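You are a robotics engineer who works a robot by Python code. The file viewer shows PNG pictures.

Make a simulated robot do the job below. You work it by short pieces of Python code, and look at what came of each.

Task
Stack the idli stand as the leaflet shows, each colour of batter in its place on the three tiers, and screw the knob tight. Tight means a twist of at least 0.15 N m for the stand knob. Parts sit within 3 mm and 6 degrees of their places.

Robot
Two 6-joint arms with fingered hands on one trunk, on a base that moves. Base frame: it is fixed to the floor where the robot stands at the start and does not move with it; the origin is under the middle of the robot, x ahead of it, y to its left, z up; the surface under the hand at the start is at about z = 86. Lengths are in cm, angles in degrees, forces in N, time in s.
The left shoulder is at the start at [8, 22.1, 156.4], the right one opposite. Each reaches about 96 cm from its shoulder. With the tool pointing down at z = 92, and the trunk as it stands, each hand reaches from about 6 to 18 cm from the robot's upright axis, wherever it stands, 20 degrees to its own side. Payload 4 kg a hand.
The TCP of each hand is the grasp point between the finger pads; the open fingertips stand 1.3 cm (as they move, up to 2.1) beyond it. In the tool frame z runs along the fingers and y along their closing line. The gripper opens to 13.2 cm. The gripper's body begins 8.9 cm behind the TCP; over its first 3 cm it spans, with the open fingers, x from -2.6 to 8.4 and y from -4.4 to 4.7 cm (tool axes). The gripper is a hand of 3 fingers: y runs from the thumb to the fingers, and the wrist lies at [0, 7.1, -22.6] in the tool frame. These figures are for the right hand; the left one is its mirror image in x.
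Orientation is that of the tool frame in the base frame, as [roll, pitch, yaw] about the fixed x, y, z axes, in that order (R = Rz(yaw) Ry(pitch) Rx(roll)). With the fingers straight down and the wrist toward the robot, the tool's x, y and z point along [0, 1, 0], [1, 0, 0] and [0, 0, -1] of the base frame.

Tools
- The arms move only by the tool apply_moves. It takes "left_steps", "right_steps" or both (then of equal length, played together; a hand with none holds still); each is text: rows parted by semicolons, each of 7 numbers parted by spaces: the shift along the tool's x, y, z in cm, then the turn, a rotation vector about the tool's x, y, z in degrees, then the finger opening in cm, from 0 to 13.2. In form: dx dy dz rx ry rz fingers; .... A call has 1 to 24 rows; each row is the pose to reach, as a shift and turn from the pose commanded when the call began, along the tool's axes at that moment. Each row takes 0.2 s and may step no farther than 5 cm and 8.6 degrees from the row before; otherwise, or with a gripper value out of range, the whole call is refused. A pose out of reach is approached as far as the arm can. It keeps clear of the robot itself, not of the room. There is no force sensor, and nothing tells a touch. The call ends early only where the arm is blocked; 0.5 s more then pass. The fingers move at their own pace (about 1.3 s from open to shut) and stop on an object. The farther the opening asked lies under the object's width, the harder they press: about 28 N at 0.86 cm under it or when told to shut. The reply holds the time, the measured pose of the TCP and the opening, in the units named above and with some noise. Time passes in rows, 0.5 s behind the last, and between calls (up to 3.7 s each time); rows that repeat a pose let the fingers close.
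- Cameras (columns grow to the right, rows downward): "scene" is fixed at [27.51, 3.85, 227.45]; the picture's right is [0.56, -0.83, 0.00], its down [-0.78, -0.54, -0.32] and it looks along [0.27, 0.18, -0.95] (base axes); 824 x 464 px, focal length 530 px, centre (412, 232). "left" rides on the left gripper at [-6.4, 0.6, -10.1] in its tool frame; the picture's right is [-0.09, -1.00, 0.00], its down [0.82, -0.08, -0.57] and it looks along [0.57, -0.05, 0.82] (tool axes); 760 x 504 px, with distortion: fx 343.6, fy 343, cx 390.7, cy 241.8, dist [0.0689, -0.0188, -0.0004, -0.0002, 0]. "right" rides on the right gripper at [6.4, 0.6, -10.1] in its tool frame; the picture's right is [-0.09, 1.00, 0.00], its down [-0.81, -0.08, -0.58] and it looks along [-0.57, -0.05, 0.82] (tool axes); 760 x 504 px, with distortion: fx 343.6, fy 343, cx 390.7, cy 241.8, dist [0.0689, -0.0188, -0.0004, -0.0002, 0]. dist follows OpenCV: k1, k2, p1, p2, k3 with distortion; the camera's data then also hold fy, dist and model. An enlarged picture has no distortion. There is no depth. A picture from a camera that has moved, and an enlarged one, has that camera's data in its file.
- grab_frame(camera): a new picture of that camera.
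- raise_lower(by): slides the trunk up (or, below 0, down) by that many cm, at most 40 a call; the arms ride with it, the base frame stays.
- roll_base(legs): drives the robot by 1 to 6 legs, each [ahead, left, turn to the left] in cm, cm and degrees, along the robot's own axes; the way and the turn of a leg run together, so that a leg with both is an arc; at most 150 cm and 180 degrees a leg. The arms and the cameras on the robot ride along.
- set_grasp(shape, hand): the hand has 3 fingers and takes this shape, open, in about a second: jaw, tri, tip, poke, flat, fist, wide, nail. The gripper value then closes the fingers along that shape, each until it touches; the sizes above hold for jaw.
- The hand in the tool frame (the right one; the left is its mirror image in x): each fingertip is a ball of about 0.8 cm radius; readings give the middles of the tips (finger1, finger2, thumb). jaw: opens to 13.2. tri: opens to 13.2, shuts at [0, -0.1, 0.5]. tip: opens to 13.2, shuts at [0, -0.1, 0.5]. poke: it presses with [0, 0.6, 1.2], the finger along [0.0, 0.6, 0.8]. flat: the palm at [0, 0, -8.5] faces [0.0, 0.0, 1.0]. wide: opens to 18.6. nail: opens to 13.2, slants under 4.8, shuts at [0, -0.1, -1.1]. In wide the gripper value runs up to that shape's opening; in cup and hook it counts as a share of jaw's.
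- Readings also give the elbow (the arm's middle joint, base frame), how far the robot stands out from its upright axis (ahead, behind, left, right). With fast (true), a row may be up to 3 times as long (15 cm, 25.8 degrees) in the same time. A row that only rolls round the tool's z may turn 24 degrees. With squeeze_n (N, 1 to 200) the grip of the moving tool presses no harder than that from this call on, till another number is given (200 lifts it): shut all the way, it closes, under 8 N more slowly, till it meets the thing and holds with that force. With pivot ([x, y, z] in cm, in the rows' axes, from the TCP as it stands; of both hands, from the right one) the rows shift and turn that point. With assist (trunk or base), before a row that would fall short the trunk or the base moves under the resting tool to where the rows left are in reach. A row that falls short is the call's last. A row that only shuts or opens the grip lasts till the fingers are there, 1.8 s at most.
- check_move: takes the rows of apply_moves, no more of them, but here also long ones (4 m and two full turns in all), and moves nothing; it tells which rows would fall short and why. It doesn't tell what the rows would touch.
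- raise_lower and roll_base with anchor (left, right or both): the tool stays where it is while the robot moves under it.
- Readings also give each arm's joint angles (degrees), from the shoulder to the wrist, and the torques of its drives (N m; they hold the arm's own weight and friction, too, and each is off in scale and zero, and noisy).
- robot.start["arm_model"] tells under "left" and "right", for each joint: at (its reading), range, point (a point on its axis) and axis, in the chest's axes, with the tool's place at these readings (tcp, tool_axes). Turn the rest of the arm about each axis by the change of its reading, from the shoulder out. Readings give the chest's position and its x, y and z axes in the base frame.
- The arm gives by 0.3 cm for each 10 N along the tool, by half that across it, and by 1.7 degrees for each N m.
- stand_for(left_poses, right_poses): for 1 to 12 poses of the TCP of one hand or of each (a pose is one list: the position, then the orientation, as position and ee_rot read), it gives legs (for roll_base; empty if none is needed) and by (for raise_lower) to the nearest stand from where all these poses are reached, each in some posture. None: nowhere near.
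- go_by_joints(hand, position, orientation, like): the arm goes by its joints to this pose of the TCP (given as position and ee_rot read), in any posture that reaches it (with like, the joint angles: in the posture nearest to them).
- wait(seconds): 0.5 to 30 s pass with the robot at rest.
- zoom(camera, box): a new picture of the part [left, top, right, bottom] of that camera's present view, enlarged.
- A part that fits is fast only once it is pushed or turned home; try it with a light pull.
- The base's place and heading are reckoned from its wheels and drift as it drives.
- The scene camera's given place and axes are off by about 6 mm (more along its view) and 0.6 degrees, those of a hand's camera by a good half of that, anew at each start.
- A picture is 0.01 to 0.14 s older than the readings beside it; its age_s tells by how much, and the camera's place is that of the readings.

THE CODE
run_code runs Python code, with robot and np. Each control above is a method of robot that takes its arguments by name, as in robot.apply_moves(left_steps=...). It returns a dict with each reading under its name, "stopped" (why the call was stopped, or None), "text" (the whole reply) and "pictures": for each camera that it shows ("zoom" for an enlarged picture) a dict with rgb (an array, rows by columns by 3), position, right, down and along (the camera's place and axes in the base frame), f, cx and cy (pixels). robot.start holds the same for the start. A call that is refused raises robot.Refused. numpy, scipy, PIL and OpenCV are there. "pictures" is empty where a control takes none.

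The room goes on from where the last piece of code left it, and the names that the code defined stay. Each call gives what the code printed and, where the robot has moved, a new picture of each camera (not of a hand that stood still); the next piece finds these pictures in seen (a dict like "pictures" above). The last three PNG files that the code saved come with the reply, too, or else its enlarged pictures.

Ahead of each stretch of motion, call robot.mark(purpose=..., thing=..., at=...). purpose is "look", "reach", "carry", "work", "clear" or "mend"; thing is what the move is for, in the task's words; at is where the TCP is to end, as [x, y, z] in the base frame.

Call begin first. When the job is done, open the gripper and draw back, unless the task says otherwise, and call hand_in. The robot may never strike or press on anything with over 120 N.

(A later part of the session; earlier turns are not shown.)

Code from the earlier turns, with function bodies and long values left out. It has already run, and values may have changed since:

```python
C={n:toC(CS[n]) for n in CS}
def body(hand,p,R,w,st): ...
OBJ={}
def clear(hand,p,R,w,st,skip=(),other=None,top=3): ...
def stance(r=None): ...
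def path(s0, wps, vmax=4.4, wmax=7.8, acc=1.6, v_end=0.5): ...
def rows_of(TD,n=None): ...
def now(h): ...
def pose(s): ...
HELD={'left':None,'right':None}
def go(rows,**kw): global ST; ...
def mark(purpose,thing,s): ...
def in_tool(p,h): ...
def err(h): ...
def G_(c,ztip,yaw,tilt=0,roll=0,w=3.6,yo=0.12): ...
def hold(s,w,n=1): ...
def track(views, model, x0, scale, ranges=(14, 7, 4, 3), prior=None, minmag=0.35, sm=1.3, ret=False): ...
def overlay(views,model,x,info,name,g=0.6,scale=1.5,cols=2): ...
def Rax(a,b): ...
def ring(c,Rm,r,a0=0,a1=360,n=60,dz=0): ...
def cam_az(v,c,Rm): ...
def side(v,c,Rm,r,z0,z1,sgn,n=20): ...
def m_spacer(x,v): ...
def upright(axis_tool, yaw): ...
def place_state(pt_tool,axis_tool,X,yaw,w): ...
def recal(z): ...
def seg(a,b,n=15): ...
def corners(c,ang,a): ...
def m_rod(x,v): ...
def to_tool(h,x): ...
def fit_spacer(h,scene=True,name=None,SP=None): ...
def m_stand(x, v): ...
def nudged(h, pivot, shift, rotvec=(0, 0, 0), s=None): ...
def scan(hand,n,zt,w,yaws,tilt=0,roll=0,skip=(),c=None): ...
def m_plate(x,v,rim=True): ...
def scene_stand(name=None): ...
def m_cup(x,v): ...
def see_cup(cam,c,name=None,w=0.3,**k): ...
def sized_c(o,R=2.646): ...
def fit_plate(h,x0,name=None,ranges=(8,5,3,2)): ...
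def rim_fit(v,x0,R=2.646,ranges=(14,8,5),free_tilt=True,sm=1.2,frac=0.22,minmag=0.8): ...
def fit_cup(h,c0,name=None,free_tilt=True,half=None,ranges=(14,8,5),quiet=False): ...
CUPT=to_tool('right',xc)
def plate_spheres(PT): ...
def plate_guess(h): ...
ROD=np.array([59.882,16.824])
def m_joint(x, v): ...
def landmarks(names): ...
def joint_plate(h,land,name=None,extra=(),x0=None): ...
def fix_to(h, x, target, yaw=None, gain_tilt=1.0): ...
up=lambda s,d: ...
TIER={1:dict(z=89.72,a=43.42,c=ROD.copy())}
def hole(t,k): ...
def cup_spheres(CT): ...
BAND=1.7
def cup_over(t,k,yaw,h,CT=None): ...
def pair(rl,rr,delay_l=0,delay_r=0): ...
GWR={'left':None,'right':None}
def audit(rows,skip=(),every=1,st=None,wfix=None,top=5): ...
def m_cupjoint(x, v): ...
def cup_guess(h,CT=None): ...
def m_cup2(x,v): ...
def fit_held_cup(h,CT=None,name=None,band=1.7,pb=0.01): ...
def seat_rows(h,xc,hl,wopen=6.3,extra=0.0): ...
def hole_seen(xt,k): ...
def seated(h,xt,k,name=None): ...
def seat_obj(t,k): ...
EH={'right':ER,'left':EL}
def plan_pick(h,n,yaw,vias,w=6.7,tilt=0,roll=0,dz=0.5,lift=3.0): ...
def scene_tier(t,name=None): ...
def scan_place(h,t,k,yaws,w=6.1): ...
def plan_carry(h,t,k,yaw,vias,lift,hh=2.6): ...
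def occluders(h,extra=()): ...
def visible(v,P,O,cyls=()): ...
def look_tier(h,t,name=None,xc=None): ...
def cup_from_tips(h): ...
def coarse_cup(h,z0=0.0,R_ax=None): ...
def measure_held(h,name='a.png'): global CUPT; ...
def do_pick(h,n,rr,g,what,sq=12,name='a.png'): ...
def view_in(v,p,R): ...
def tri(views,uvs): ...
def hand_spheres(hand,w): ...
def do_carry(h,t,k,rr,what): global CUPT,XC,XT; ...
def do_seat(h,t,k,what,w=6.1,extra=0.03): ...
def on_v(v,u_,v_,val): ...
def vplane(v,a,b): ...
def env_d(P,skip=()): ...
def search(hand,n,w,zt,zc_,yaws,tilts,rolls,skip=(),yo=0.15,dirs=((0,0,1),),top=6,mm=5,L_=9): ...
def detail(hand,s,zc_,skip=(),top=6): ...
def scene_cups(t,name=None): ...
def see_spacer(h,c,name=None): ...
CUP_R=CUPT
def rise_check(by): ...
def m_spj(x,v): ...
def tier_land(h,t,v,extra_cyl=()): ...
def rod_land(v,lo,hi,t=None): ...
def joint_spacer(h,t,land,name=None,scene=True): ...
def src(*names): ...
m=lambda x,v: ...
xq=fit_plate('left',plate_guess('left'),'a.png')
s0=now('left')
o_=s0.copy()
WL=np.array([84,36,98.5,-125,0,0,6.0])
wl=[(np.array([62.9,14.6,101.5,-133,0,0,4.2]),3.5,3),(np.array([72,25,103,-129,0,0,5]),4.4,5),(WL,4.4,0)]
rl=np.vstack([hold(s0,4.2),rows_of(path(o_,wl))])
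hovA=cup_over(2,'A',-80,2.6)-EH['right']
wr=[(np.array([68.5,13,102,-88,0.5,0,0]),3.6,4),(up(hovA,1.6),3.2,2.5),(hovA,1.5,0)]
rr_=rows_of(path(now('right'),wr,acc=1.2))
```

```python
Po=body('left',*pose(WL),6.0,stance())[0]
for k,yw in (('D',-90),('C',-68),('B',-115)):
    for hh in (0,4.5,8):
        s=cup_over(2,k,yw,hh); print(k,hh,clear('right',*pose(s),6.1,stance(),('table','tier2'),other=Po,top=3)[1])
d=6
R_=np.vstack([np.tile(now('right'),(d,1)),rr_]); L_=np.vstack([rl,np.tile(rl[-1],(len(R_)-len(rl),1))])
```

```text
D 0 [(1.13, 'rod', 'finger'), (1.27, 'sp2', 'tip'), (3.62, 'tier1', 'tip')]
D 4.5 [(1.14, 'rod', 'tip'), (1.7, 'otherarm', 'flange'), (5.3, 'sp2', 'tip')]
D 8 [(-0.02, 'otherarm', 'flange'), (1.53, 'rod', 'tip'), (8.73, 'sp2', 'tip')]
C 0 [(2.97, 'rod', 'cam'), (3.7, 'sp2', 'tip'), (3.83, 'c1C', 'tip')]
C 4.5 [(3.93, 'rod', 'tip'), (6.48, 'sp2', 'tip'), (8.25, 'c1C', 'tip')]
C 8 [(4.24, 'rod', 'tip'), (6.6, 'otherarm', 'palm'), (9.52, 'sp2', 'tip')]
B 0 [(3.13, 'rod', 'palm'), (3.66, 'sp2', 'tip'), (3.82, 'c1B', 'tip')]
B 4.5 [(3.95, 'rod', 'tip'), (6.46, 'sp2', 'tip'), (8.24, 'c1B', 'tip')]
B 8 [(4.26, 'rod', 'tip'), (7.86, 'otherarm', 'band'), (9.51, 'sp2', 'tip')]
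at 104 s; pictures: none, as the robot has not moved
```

```python
st=stance()
for w in ([84,36,98.5,-125],[84,39,98.5,-125],[84,38,95,-140],[84,37,98.5,-150],[72,38,98,-140],[66,38,100,-140],[60,38,101,-140],[66,38,100,-165],[72,38,98,-165],[78,38,98,-165],[84,38,98,-165]):
    s=np.r_[w,0,0,6.0]; Po=body('left',*pose(s),6.0,st)[0]; o,L=clear('left',*pose(s),6.0,st,('table',),top=2)
    out=[]
    for k,yw in (('A',-80),('D',-90)):
        for hh in (0,4.5,8):
            sr=cup_over(2,k,yw,hh); P=body('right',*pose(sr),6.1,st)[0]
            out.append(round(float((np.linalg.norm(P[:,None,:3]-Po[None,:,:3],axis=2)-P[:,None,3]-Po[None,:,3]).min()),1))
    print(w,round(o['margin']),L,out,np.round(o['E']))
```

```text
[84, 36, 98.5, -125] 43 [(4.76, 'wallL', 'finger'), (10.98, 'leaflet', 'tip')] [5.6, 3.2, 1.6, 4.1, 1.7, -0.0] [ 46.  29. 122.]
[84, 39, 98.5, -125] 45 [(1.76, 'wallL', 'finger'), (12.44, 'leaflet', 'tip')] [7.0, 4.5, 2.9, 5.4, 2.9, 1.3] [ 46.  30. 122.]
[84, 38, 95, -140] 33 [(1.62, 'wallL', 'cam'), (9.53, 'leaflet', 'tip')] [6.5, 4.3, 2.5, 4.9, 2.5, 0.9] [ 45.  30. 121.]
[84, 37, 98.5, -150] 20 [(1.84, 'wallL', 'cam'), (10.01, 'leaflet', 'tip')] [7.5, 5.0, 3.4, 5.4, 3.0, 1.4] [ 44.  30. 121.]
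[72, 38, 98, -140] 27 [(1.62, 'wallL', 'cam'), (11.24, 'tier2', 'tip')] [7.4, 5.1, 3.4, 6.9, 4.6, 2.9] [ 33.  29. 118.]
[66, 38, 100, -140] 24 [(1.62, 'wallL', 'cam'), (9.9, 'tier2', 'tip')] [6.5, 6.2, 4.9, 8.1, 5.6, 4.0] [ 27.  28. 118.]
[60, 38, 101, -140] 22 [(1.62, 'wallL', 'cam'), (10.12, 'tier2', 'tip')] [7.9, 7.6, 7.6, 6.6, 6.0, 5.1] [ 21.  27. 119.]
[66, 38, 100, -165] -8 [(-0.01, 'wallL', 'cam'), (10.79, 'tier2', 'tip')] [8.0, 7.8, 7.4, 9.3, 7.7, 6.0] [ 26.  27. 118.]
[72, 38, 98, -165] -5 [(-0.01, 'wallL', 'cam'), (11.77, 'tier2', 'tip')] [8.9, 7.3, 5.7, 8.5, 6.3, 4.7] [ 32.  29. 118.]
[78, 38, 98, -165] -3 [(-0.01, 'wallL', 'cam'), (14.37, 'leaflet', 'tip')] [9.5, 7.3, 5.7, 6.9, 4.8, 3.3] [ 37.  30. 119.]
[84, 38, 98, -165] -1 [(-0.01, 'wallL', 'cam'), (9.52, 'leaflet', 'tip')] [8.6, 6.5, 4.8, 6.4, 4.1, 2.5] [ 43.  31. 121.]
at 104 s; pictures: none, as the robot has not moved
```

```python
WL1=np.array([62,36.5,101,-135,0,0,6.0])
wl=[(np.array([57.6,19.9,101.3,-135,0,0,4.2]),3.5,3),(WL1,4.4,0)]
rl=np.vstack([hold(s0,4.2),rows_of(path(o_,wl))])
for d in (3,4,5):
    R_=np.vstack([np.tile(now('right'),(d,1)),rr_]); L_=np.vstack([rl,np.tile(rl[-1],(len(R_)-len(rl),1))])
    audit({'left':L_[1:],'right':R_[1:]},skip=('table',),top=4)
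```

```text
left 12 rows; joint margin (24.3, 3, array([ -17.,  -19.,    0.,  123.,  -35.,  -84., -120.])) max step 9.0 
    [(0.41, 'tier2', 'tip', 0), (0.98, 'rod', 'tip', 0), (1.99, 'sp2', 'tip', 0), (3.57, 'wallL', 'cam', 7)]
right 12 rows; joint margin (28.5, 1, array([ -9.,   4.,   0., 101.,  35., -87., 117.])) max step 4.0 
    [(1.15, 'tier2', 'held', 11), (1.88, 'rod', 'tip', 11), (2.87, 'sp2', 'held', 11), (4.43, 'c1A', 'held', 11)]
left 13 rows; joint margin (24.3, 3, array([ -17.,  -19.,    0.,  123.,  -35.,  -84., -120.])) max step 9.0 
    [(0.41, 'tier2', 'tip', 0), (0.98, 'rod', 'tip', 0), (1.99, 'sp2', 'tip', 0), (3.57, 'wallL', 'cam', 7)]
right 13 rows; joint margin (28.5, 2, array([ -9.,   4.,   0., 101.,  35., -87., 117.])) max step 4.0 
    [(1.15, 'tier2', 'held', 12), (1.88, 'rod', 'tip', 12), (2.87, 'sp2', 'held', 12), (4.43, 'c1A', 'held', 12)]
left 14 rows; joint margin (24.3, 3, array([ -17.,  -19.,    0.,  123.,  -35.,  -84., -120.])) max step 9.0 
    [(0.41, 'tier2', 'tip', 0), (0.98, 'rod', 'tip', 0), (1.99, 'sp2', 'tip', 0), (3.57, 'wallL', 'cam', 7)]
right 14 rows; joint margin (28.5, 3, array([ -9.,   4.,   0., 101.,  35., -87., 117.])) max step 4.0 
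    [(1.15, 'tier2', 'held', 13), (1.88, 'rod', 'tip', 13), (2.87, 'sp2', 'held', 13), (4.43, 'c1A', 'held', 13)]
at 104 s; pictures: none, as the robot has not moved
```

```python
mark('clear','plate',WL1); r=go({'left':rl[:1]})
d=3; R_=np.vstack([np.tile(now('right'),(d,1)),rr_]); L_=np.vstack([rl[1:],np.tile(rl[-1],(len(R_)-len(rl)+1,1))])
mark('carry','white batter cup',hovA); r=go({'left':L_,'right':R_}); assert r['stopped'] is None
XC=fit_held_cup('right',name='a.png'); XT=look_tier('right',2,'b.png',XC); bb=XC[:3]-BAND*Rax(XC[3],XC[4])[:,2]; print('hole - band bottom',hole_seen(XT,'A')-bb)
```

```text
left t 105.3 at [60.036 17.196 96.366] [-135.265    1.86    -2.523] err [-0.132 -0.123  0.127] [-0.149 -0.11  -0.055] grip 4.31 [[-1.16, 2.95, 0.5], [1.2, 2.93, 0.54], [-0.04, -2.88, 0.39]] chest 156.15
left t 109.2 at [ 61.664  36.537 100.955] [-134.985    0.06    -0.154] err [-0.336  0.037 -0.045] [-0.151  0.067  0.014] grip 5.97 [[-1.19, 3.67, 0.48], [1.21, 3.83, 0.55], [0.07, -3.87, 0.43]] chest 156.16
right t 109.2 at [63.563 20.629 99.015] [-80.128   1.34    0.202] err [-0.176 -0.164  0.005] [ 0.233 -0.298 -0.124] grip 4.55 [[1.22, 3.21, 0.47], [-1.19, 3.02, 0.43], [-0.01, -3.06, 0.4]] chest 156.16
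held cup [63.637 20.557 99.005  0.731 -0.833  1.694] rms 0.39 120 in tool (array([0.06 , 0.083, 0.011]), array([ 0.007,  0.007, -1.   ]))
tier [59.892 16.793 94.612 -0.035 -0.151 44.489] shift [ 0.01  -0.031 -0.088] sd [0.008 0.011 0.016]
hole - band bottom [ 0.007 -0.075 -2.685]
at 109 s; pictures: scene, right, left, a.png, b.png
```

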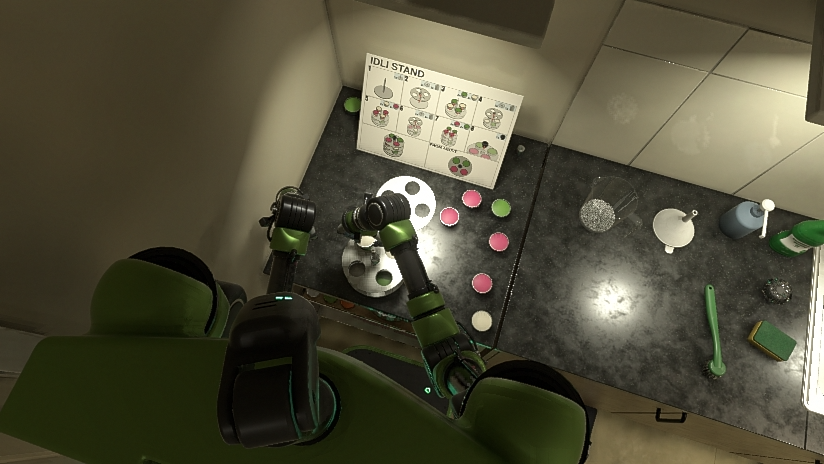

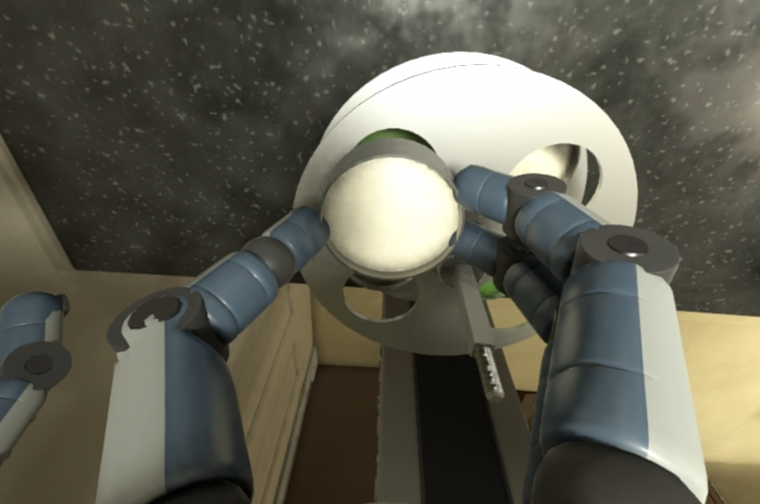

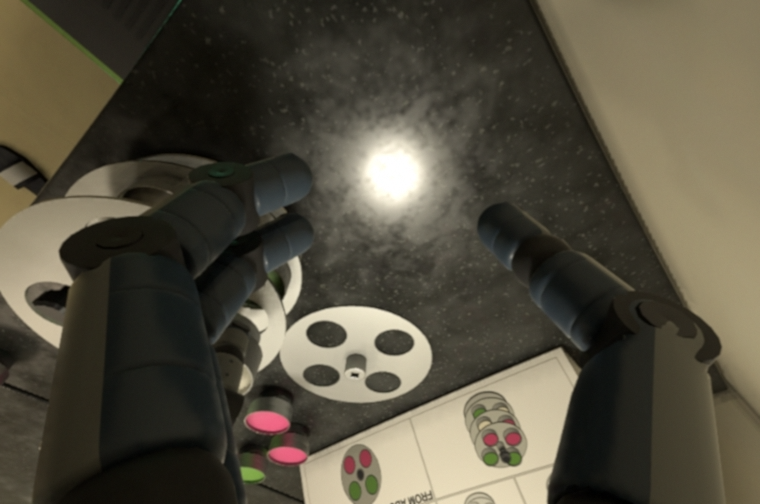

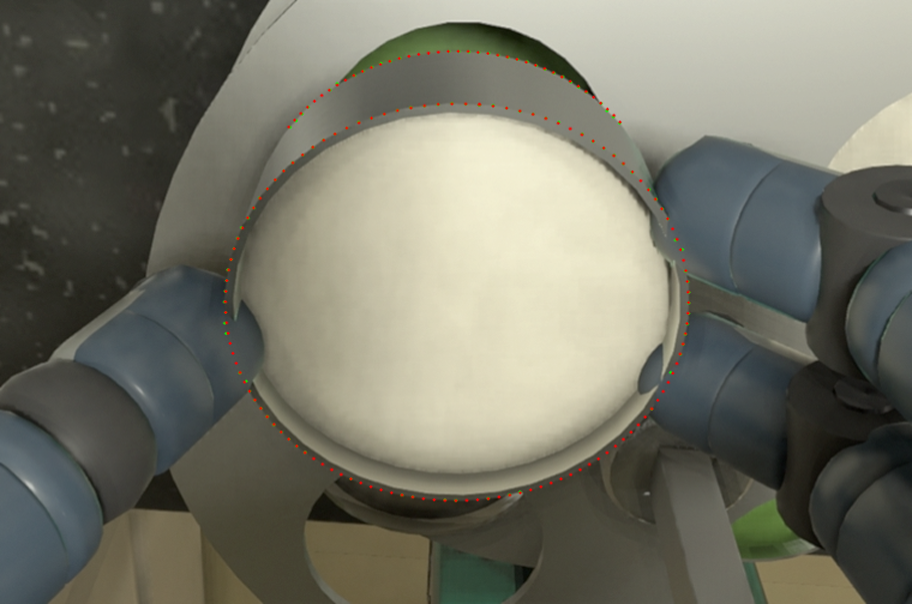

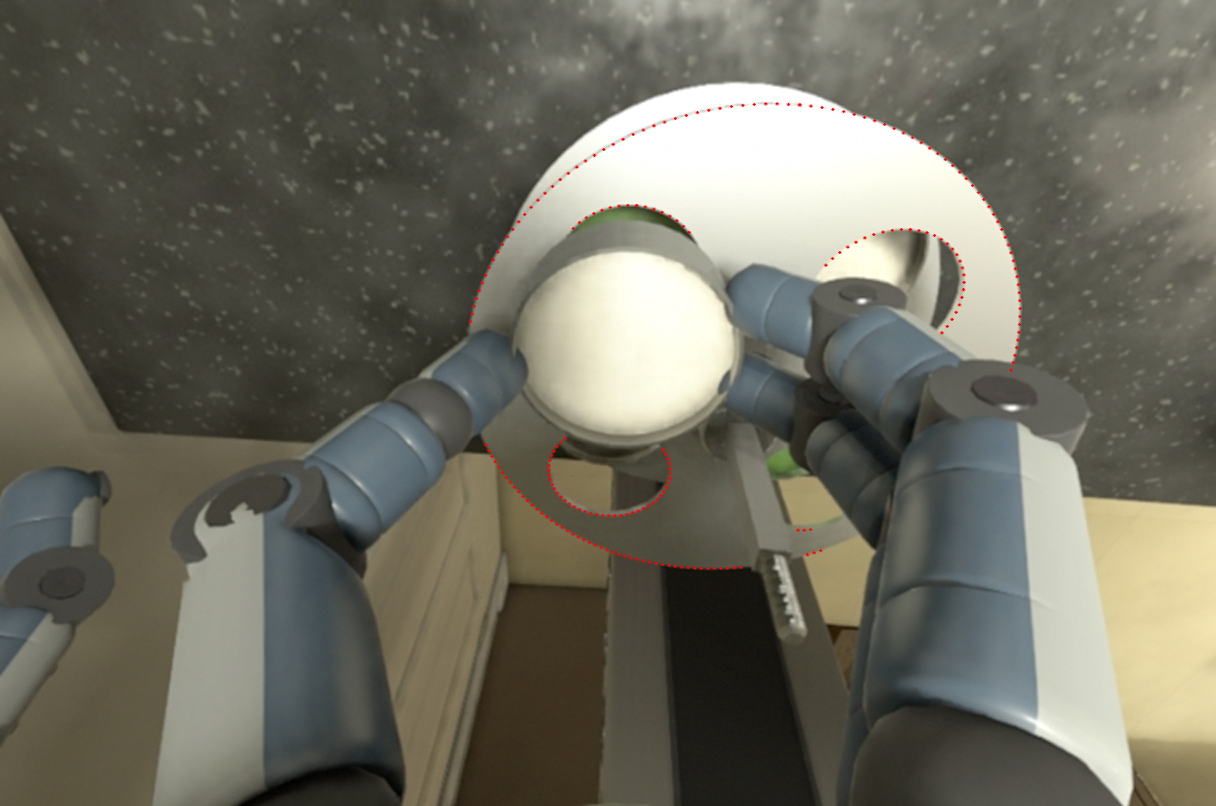

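```python
do_seat('right',2,'A','white batter cup',extra=0.12)
for n in ('p4','p3','p2','p1'):
    print(n); scan('right',n,C[n][2]-0.5,6.7,[-125,-115,-105,-95,-85,-75,-65])
```

```text
right t 111.3 at [63.46  20.496 96.25 ] [-80.217   0.31   -0.521] err [-0.311 -0.243  0.044] [ 0.073 -0.243 -0.222] grip 6.01 [[1.17, 3.74, 0.52], [-1.19, 3.77, 0.63], [-0.05, -3.91, 0.38]] chest 156.16
tier [59.861 16.79  94.682 -1.962  1.496 44.301] shift [-0.021 -0.034 -0.018] sd [0.008 0.014 0.012]
cup - seat [-0.048  0.017 -0.239] tilt [-2.777  9.602] rms 1.47 131
p4
-125 38 [(2.03, 'P3', 'tip'), (5.0, 'p1', 'tip')]
-115 35 [(1.87, 'P3', 'tip'), (4.28, 'p1', 'tip')]
-105 31 [(1.8, 'P3', 'tip'), (3.54, 'p1', 'tip')]
-95 27 [(1.78, 'P3', 'tip'), (2.8, 'p1', 'tip')]
-85 22 [(1.79, 'P3', 'tip'), (2.09, 'p1', 'tip')]
-75 18 [(1.47, 'p1', 'tip'), (1.85, 'P3', 'tip')]
-65 13 [(0.97, 'p1', 'tip'), (1.99, 'P3', 'tip')]
p3
-125 48 [(2.83, 'w4', 'tip'), (7.73, 'p2', 'tip')]
-115 42 [(3.4, 'w4', 'tip'), (8.5, 'p2', 'tip')]
-105 35 [(4.07, 'w4', 'tip'), (9.27, 'p2', 'tip')]
-95 28 [(4.78, 'w4', 'tip'), (8.69, 'p2', 'tip')]
-85 22 [(5.53, 'w4', 'tip'), (7.95, 'p2', 'tip')]
-75 16 [(6.27, 'w4', 'tip'), (7.21, 'p2', 'tip')]
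-65 11 [(6.5, 'p2', 'tip'), (6.78, 'w4', 'tip')]
p2
-125 49 [(4.01, 'g2', 'tip'), (6.58, 'p1', 'finger')]
-115 43 [(4.76, 'g2', 'tip'), (6.85, 'p1', 'finger')]
-105 37 [(5.53, 'g2', 'tip'), (7.28, 'p4', 'finger')]
-95 31 [(6.29, 'g2', 'tip'), (7.29, 'p4', 'finger')]
-85 26 [(6.75, 'g2', 'tip'), (7.51, 'p4', 'finger')]
-75 21 [(6.02, 'g2', 'tip'), (7.91, 'p4', 'finger')]
-65 16 [(5.28, 'g2', 'tip'), (7.63, 'p3', 'tip')]
p1
-125 15 [(1.18, 'g2', 'tip'), (3.07, 'leaflet', 'tip')]
-115 11 [(0.86, 'g2', 'tip'), (3.63, 'leaflet', 'tip')]
-105 7 [(0.78, 'g2', 'tip'), (3.98, 'leaflet', 'cam')]
-95 2 [(0.96, 'g2', 'tip'), (3.73, 'leaflet', 'cam')]
-85 -2 [(0.9, 'g2', 'tip'), (3.25, 'p4', 'tip')]
-75 -7 [(0.78, 'g2', 'tip'), (2.5, 'p4', 'tip')]
-65 -12 [(0.91, 'g2', 'tip'), (1.8, 'p4', 'tip')]
at 111 s; pictures: scene, right, c.png
```

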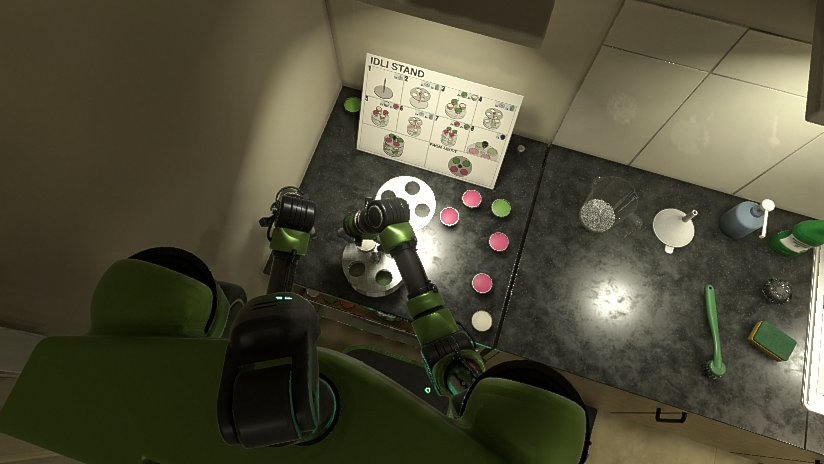

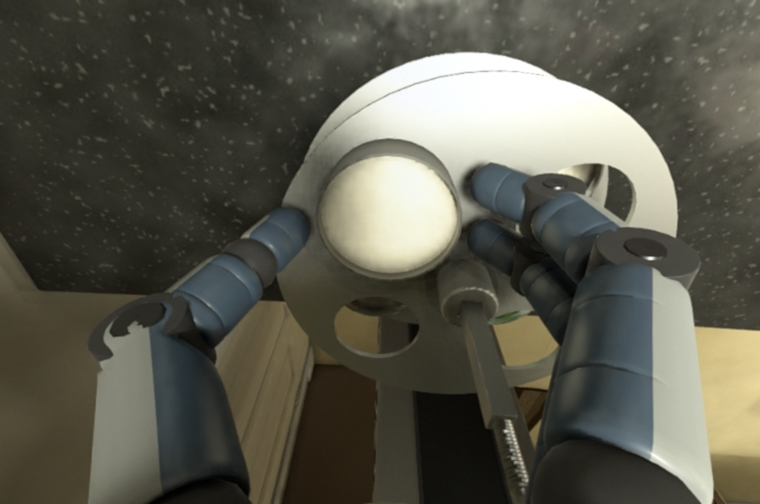

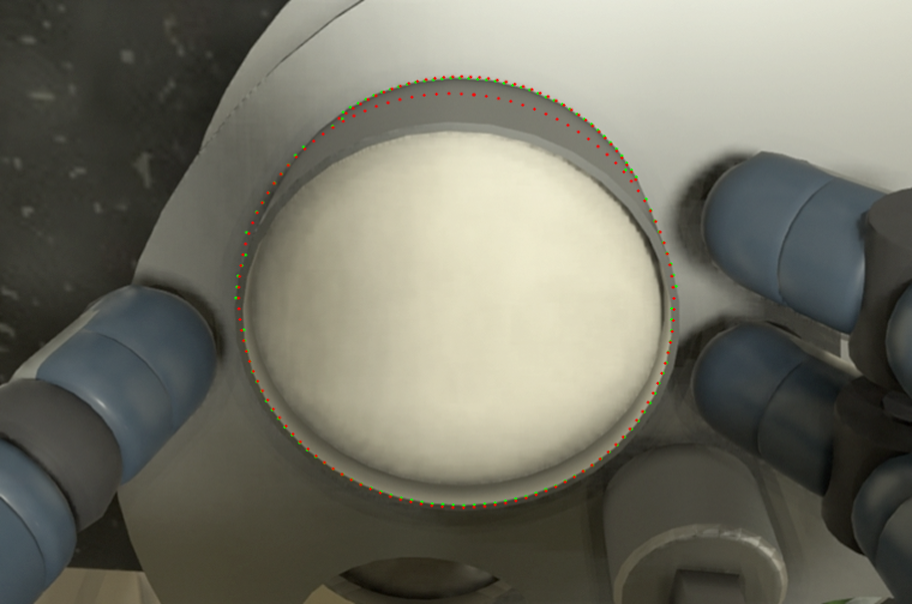

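```python
rr,g=plan_pick('right','p4',-105,[[71,14,100,-90,0,0,6.7]]); print(rr[:,:4])
```

```text
right 10 rows; joint margin (30.2, 9, array([-13.,  20.,   0.,  59.,  39., -64., 106.])) max step 6.0 
    [(0.49, 'p4', 'tip', 9), (0.61, 'c2A', 'tip', 0), (1.44, 'tier2', 'tip', 0), (1.82, 'P3', 'tip', 9), (2.03, 'rod', 'tip', 0), (2.78, 'sp2', 'tip', 0)]
[[  63.772   20.74    97.648  -79.995]
 [  65.099   19.502   99.352  -81.832]
 [  68.116   16.677   99.659  -86.019]
 [  71.073   13.6     99.322  -90.39 ]
 [  73.664   10.436   98.057  -94.629]
 [  76.019    7.286   96.342  -98.72 ]
 [  78.333    4.19    94.653 -102.742]
 [  79.53     2.588   92.461 -104.822]
 [  79.633    2.451   90.69  -105.   ]
 [  79.633    2.451   89.508 -105.   ]
 [  79.633    2.451   89.508 -105.   ]]
at 111 s; pictures: none, as the robot has not moved
```

```python
do_pick('right','p4',rr,g,'pink batter cup')
TIER[2]['x']=scene_tier(2,'b.png')
scan_place('right',2,'D',[-105,-95,-90,-85,-80,-70])
for vias in ([[73,12,102.5,-98,0,0,0],[64,22,102.2,-92,0,0,0]],[[69,7,106,-98,0,0,0],[60,17,107.8,-92,0,0,0]],[[66,5,101.5,-98,0,0,0],[54,11,102,-92,0,0,0]]):
    rr=plan_carry('right',2,'D',-88,vias,6)
```

```text
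right t 115.1 at [79.283  2.188 89.589] [-105.108   -0.056    0.237] err [-0.35  -0.262  0.081] [ 0.243 -0.008 -0.108] grip 4.61 [[1.27, 3.06, 0.46], [-1.2, 2.95, 0.54], [0.0, -3.18, 0.41]] chest 156.24
held cup [79.563  2.253 89.457  0.231  0.01   1.652] rms 0.37 151 in tool (array([ 0.254, -0.135,  0.132]), array([ 0., -0., -1.]))
scene tier [59.876 16.799 94.7   -1.75   1.49  44.436] rms 0.23 406
-105 (20, [(2.42, 'rod', 'tip'), (3.89, 'c1C', 'tip')]) 18
-95 (32, [(1.7, 'rod', 'tip'), (3.91, 'c1C', 'tip')]) 30
-90 (38, [(1.29, 'rod', 'finger'), (3.94, 'c1C', 'tip')]) 35
-85 (43, [(0.86, 'rod', 'finger'), (3.81, 'c2A', 'tip')]) 41
-80 (42, [(0.43, 'rod', 'finger'), (3.46, 'c2A', 'tip')]) 38
-70 (36, [(-0.43, 'rod', 'finger'), (2.75, 'c2A', 'tip')]) 32
right 14 rows; joint margin (34.0, 0, array([-13.,  20.,   0.,  62.,  38., -66., 107.])) max step 6.0 
    [(-0.74, 'rod', 'finger', 11), (1.15, 'tier2', 'held', 13), (1.62, 'c2A', 'held', 11), (2.43, 'P3', 'held', 0), (2.72, 'sp2', 'held', 13), (2.97, 'p1', 'held', 0)]
right 15 rows; joint margin (26.2, 7, array([-26.,   6.,   0., 107.,  32., -89., 129.])) max step 8.0 
    [(-0.44, 'rod', 'held', 11), (1.15, 'tier2', 'held', 14), (2.4, 'c2A', 'held', 14), (2.43, 'P3', 'held', 0), (2.72, 'sp2', 'held', 14), (2.97, 'p1', 'held', 0)]
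right 15 rows; joint margin (31.3, 7, array([-25.,  -3.,   0., 109.,  33., -84., 125.])) max step 9.0 
    [(0.94, 'rod', 'finger', 14), (1.15, 'tier2', 'held', 14), (2.4, 'c2A', 'held', 14), (2.42, 'P3', 'held', 0), (2.72, 'sp2', 'held', 14), (2.97, 'p1', 'held', 0)]
at 115 s; pictures: scene, right, a.png, b.png
```

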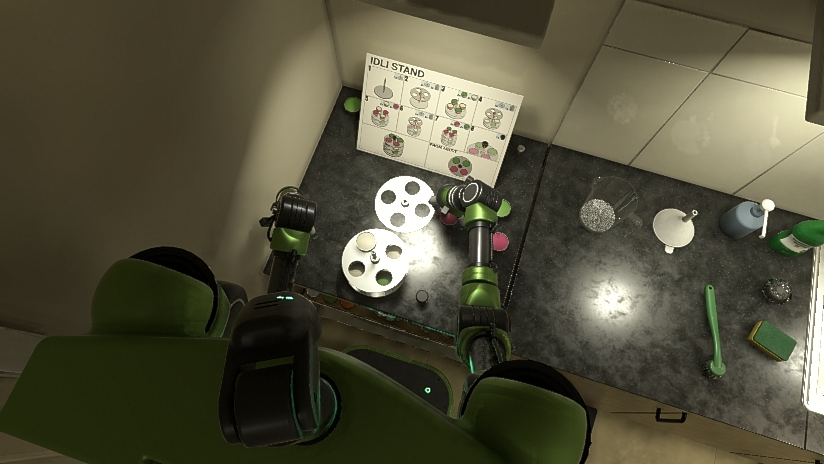

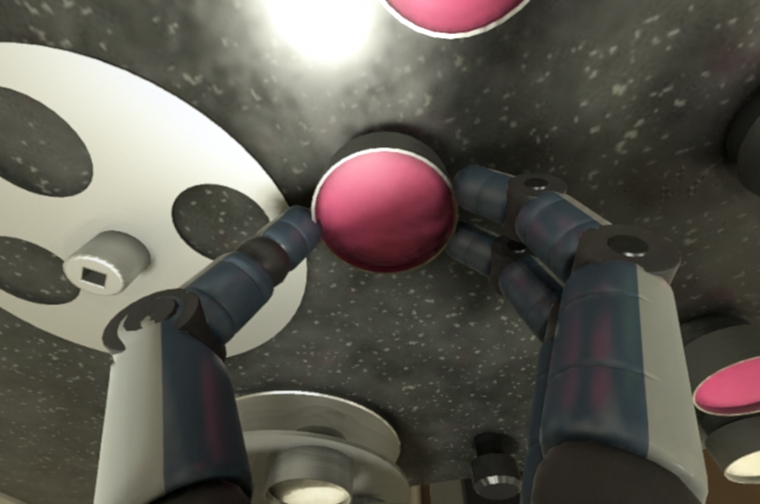

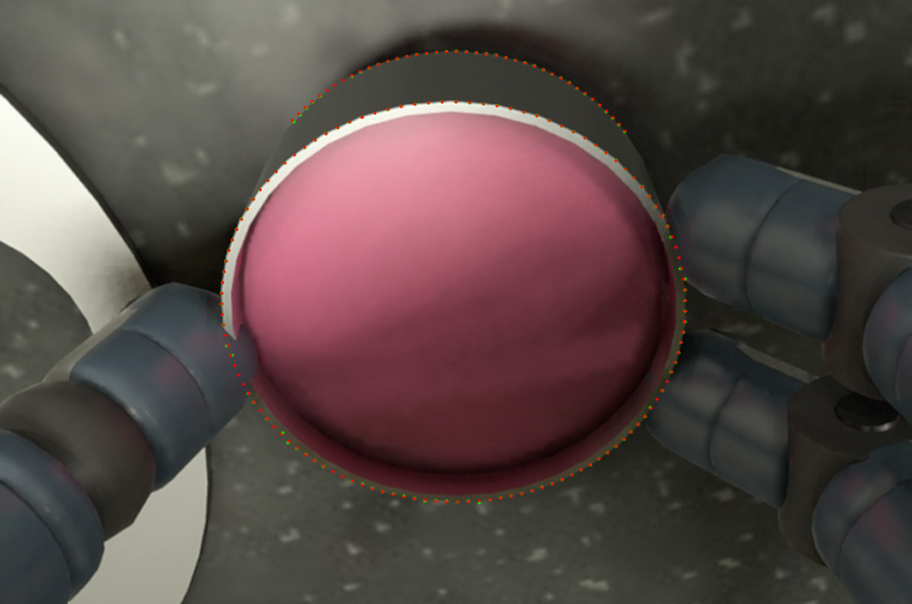

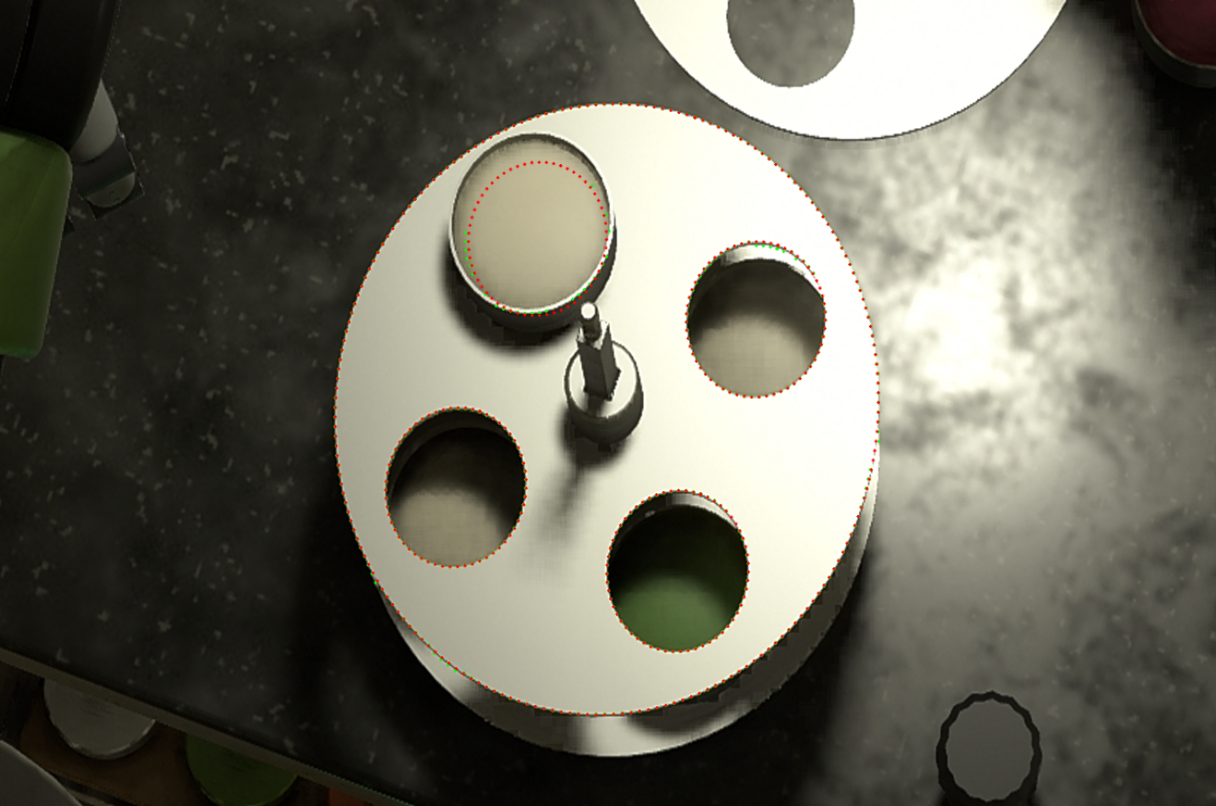

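```python
rr=plan_carry('right',2,'D',-92,[[66,5,101.5,-100,0,0,0],[54,11,102,-94,0,0,0]],6); do_carry('right',2,'D',rr,'pink batter cup')
```

```text
right 15 rows; joint margin (32.2, 9, array([-35.,  -8.,   0., 115.,  30., -80., 132.])) max step 9.0 
    [(1.15, 'tier2', 'held', 14), (1.23, 'rod', 'finger', 14), (2.37, 'c2A', 'held', 14), (2.42, 'P3', 'held', 0), (2.73, 'sp2', 'held', 14), (2.97, 'p1', 'held', 0)]
right t 118.6 at [55.669 20.45  99.283] [-92.17    0.143  -0.085] err [-0.413 -0.264  0.101] [-0.105 -0.124 -0.17 ] grip 4.49 [[1.27, 3.06, 0.46], [-1.15, 2.81, 0.54], [0.0, -3.18, 0.41]] chest 156.19
held cup [55.943 20.54  99.156  0.6    0.877  1.663] rms 0.27 141 in tool (array([ 0.27 , -0.101,  0.127]), array([ 0.018,  0.011, -1.   ]))
tier [59.842 16.834 94.627 -1.781  1.399 44.383] shift [-0.033  0.036 -0.073] sd [0.009 0.012 0.019]
hole - band bottom [ 0.221  0.06  -2.857]
at 119 s; pictures: scene, right, a.png, b.png
```

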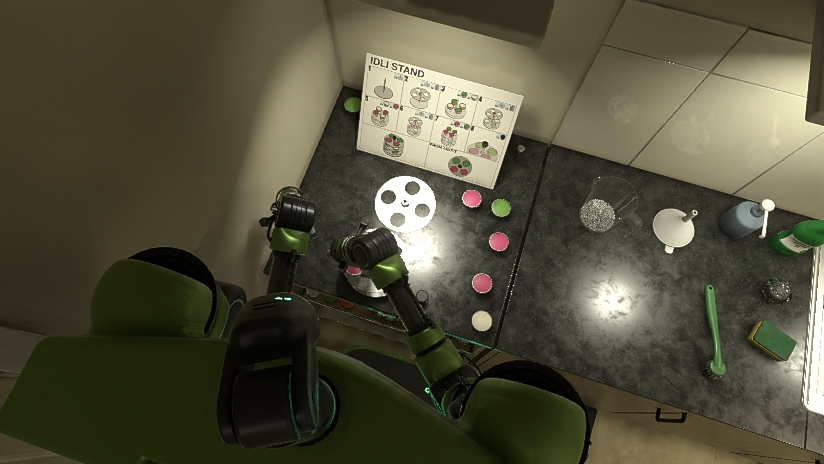

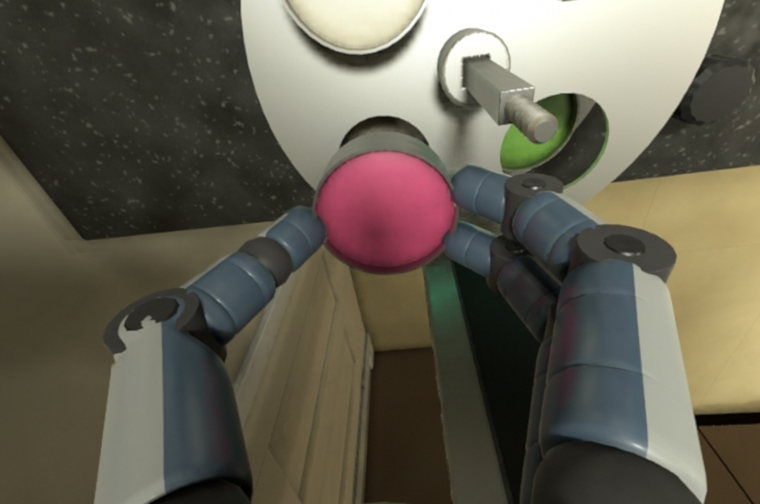

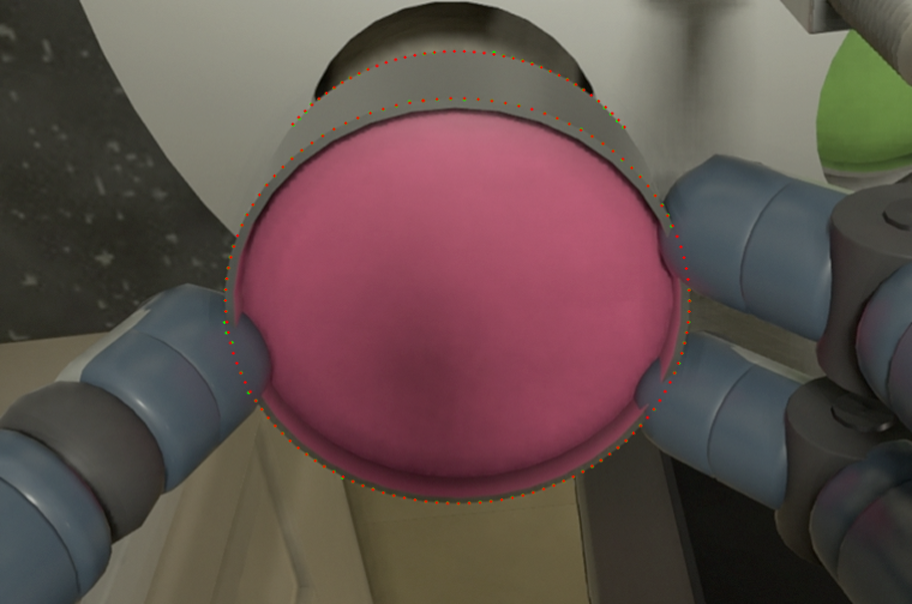

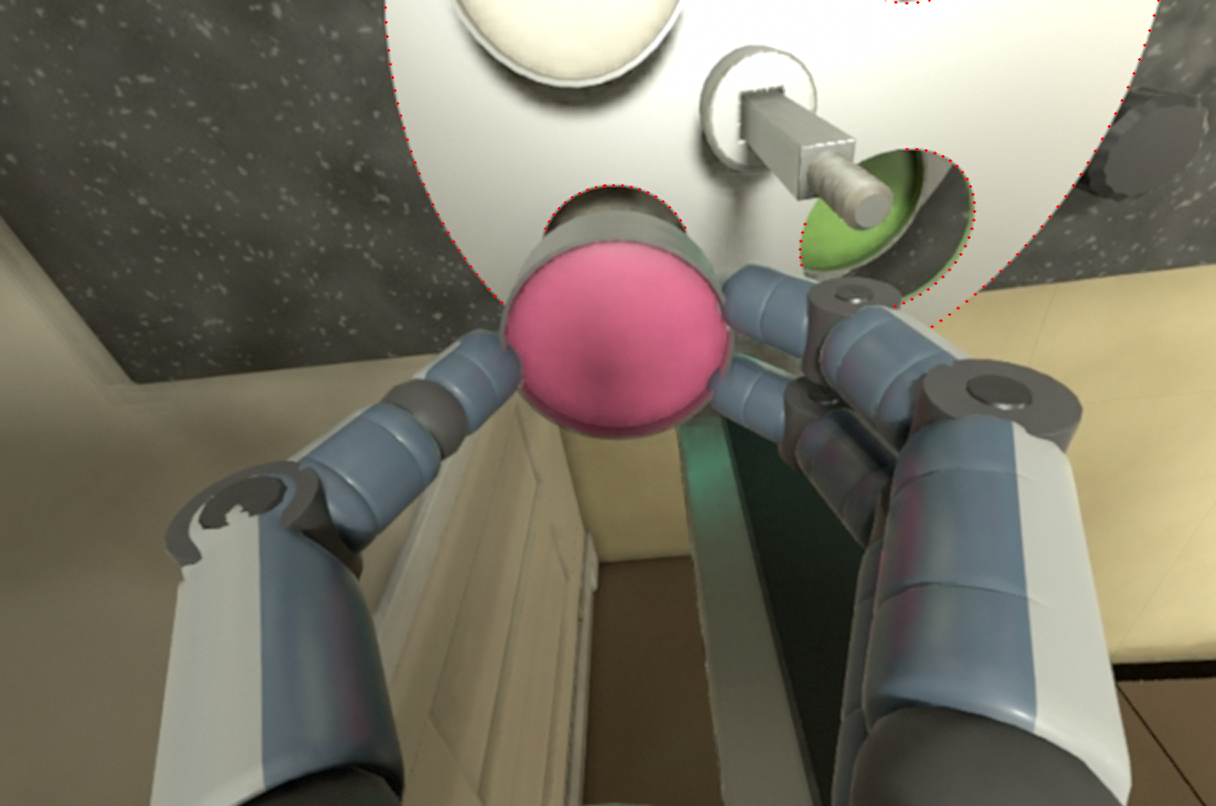

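```python
do_seat('right',2,'D','pink batter cup',extra=0.10)
scan('right','w4',C['w4'][2]-0.5,6.7,[-125,-115,-105,-95,-85,-75,-65])
rr,g=plan_pick('right','w4',-90,[[54.2,10,100,-91,0,0,6.7],[54.3,-7,97,-90,0,0,6.7]]); print(rr[:,:4])
```

```text
right t 120.7 at [56.039 20.424 96.271] [-92.258   1.033  -0.548] err [-0.237 -0.37   0.049] [ 0.001 -0.121 -0.263] grip 6.04 [[1.2, 3.82, 0.54], [-1.22, 3.78, 0.46], [0.03, -4.0, 0.43]] chest 156.19
tier [59.912 16.753 94.771 -2.017 -0.799 44.289] shift [ 0.036 -0.046  0.071] sd [0.017 0.022 0.017]
cup - seat [-0.018  0.037  0.01 ] tilt [-0.349 -2.125] rms 0.41 143
-125 39 [(3.74, 'p3', 'tip'), (10.4, 'knob', 'finger')]
-115 39 [(4.47, 'p3', 'tip'), (9.96, 'knob', 'finger')]
-105 31 [(5.23, 'p3', 'tip'), (9.74, 'knob', 'finger')]
-95 25 [(6.0, 'p3', 'tip'), (9.64, 'knob', 'finger')]
-85 19 [(6.75, 'p3', 'tip'), (9.75, 'knob', 'finger')]
-75 13 [(6.29, 'p3', 'tip'), (9.97, 'knob', 'finger')]
-65 8 [(5.55, 'p3', 'tip'), (10.42, 'knob', 'finger')]
right 13 rows; joint margin (18.2, 9, array([  8., -20.,   0., 113.,  40., -97.,  85.])) max step 9.0 
    [(0.5, 'w4', 'tip', 12), (0.59, 'c2D', 'tip', 0), (0.62, 'tier2', 'tip', 0), (1.1, 'rod', 'finger', 0), (2.24, 'sp2', 'tip', 0), (6.27, 'p3', 'tip', 12)]
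[[ 56.276  20.793  97.571 -91.995]
 [ 55.989  19.305  99.329 -91.858]
 [ 55.256  15.489  99.604 -91.506]
 [ 54.599  11.442  99.744 -91.153]
 [ 54.268   7.363  99.469 -90.854]
 [ 54.239   3.311  98.82  -90.607]
 [ 54.263  -0.731  98.106 -90.369]
 [ 54.287  -4.757  97.312 -90.148]
 [ 54.311  -8.681  96.117 -90.018]
 [ 54.333 -12.273  94.464 -90.   ]
 [ 54.343 -13.851  92.274 -90.   ]
 [ 54.343 -13.969  90.622 -90.   ]
 [ 54.343 -13.969  89.508 -90.   ]
 [ 54.343 -13.969  89.508 -90.   ]]
at 121 s; pictures: scene, right, c.png
```

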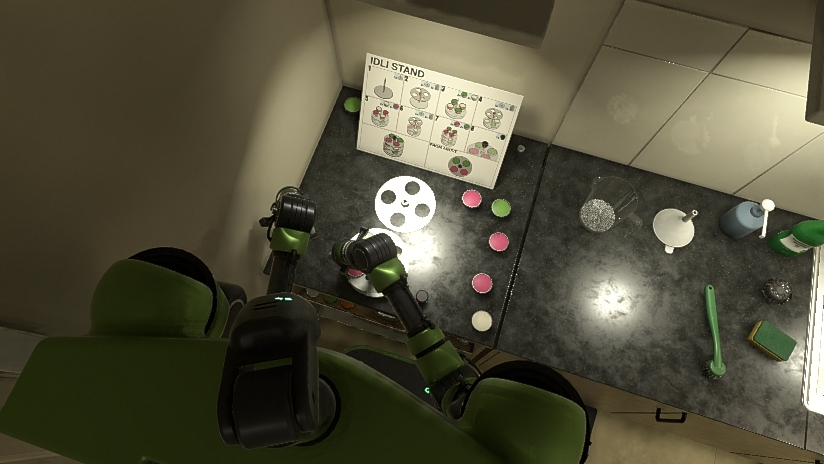

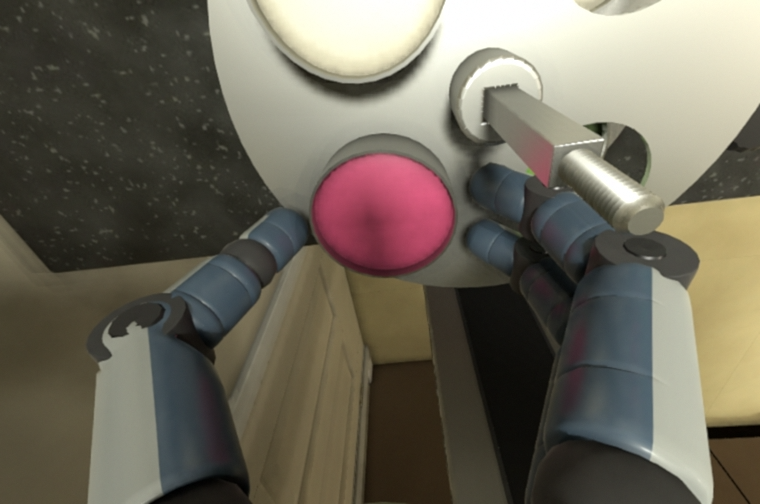

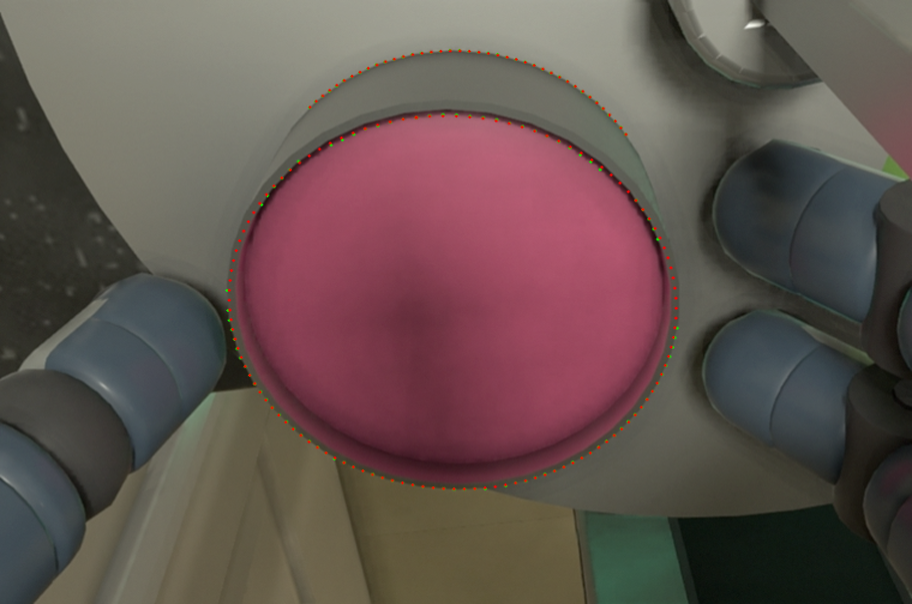

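```python
do_pick('right','w4',rr,g,'white batter cup')
TIER[2]['x']=scene_tier(2,'b.png')
scan_place('right',2,'C',[-90,-80,-72,-68,-60,-50])
rr=plan_carry('right',2,'C',-68,[[55,0,100.8,-79,0,0,0]],6); print(rr[:,:4])
```

```text
right t 125.8 at [ 53.979 -14.267  89.403] [-90.198   0.145  -0.091] err [-0.365 -0.298 -0.105] [-0.092 -0.145 -0.198] grip 4.53 [[1.22, 3.27, 0.56], [-1.22, 2.99, 0.5], [0.03, -3.0, 0.34]] chest 156.24
held cup [ 54.169 -14.378  89.306   0.812   0.661   1.661] rms 0.37 147 in tool (array([0.191, 0.11 , 0.098]), array([ 0.014,  0.016, -1.   ]))
scene tier [59.899 16.796 94.7   -1.723 -0.886 44.333] rms 0.19 361
-90 (43, [(-0.07, 'c2D', 'tip'), (2.51, 'rod', 'finger')]) 39
-80 (37, [(0.15, 'c2D', 'tip'), (3.05, 'rod', 'palm')]) 34
-72 (32, [(0.49, 'c2D', 'tip'), (3.15, 'rod', 'cam')]) 29
-68 (30, [(0.7, 'c2D', 'tip'), (2.94, 'rod', 'cam')]) 26
-60 (25, [(1.18, 'c2D', 'tip'), (2.6, 'rod', 'cam')]) 21
-50 (19, [(1.84, 'c2D', 'tip'), (2.35, 'rod', 'cam')]) 15
right 12 rows; joint margin (15.5, 2, array([ 10., -20.,   0., 114.,  40., -99.,  85.])) max step 8.0 
    [(1.15, 'tier2', 'held', 11), (1.79, 'rod', 'held', 11), (2.16, 'c2D', 'tip', 11), (2.45, 'sp2', 'held', 11), (4.42, 'p3', 'held', 0), (4.43, 'c1C', 'held', 11)]
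[[ 54.343 -13.969  90.802 -90.   ]
 [ 54.344 -13.951  92.97  -89.986]
 [ 54.392 -12.945  95.426 -89.194]
 [ 54.539  -9.803  97.086 -86.719]
 [ 54.706  -6.263  98.427 -83.932]
 [ 54.874  -2.721  99.741 -81.14 ]
 [ 55.08    0.816 100.564 -78.308]
 [ 55.323   4.261 100.782 -75.498]
 [ 55.58    7.641 100.768 -72.72 ]
 [ 55.829  10.914 100.754 -70.03 ]
 [ 55.992  13.061 100.155 -68.266]
 [ 56.016  13.384  99.144 -68.   ]]
at 126 s; pictures: scene, right, a.png, b.png
```

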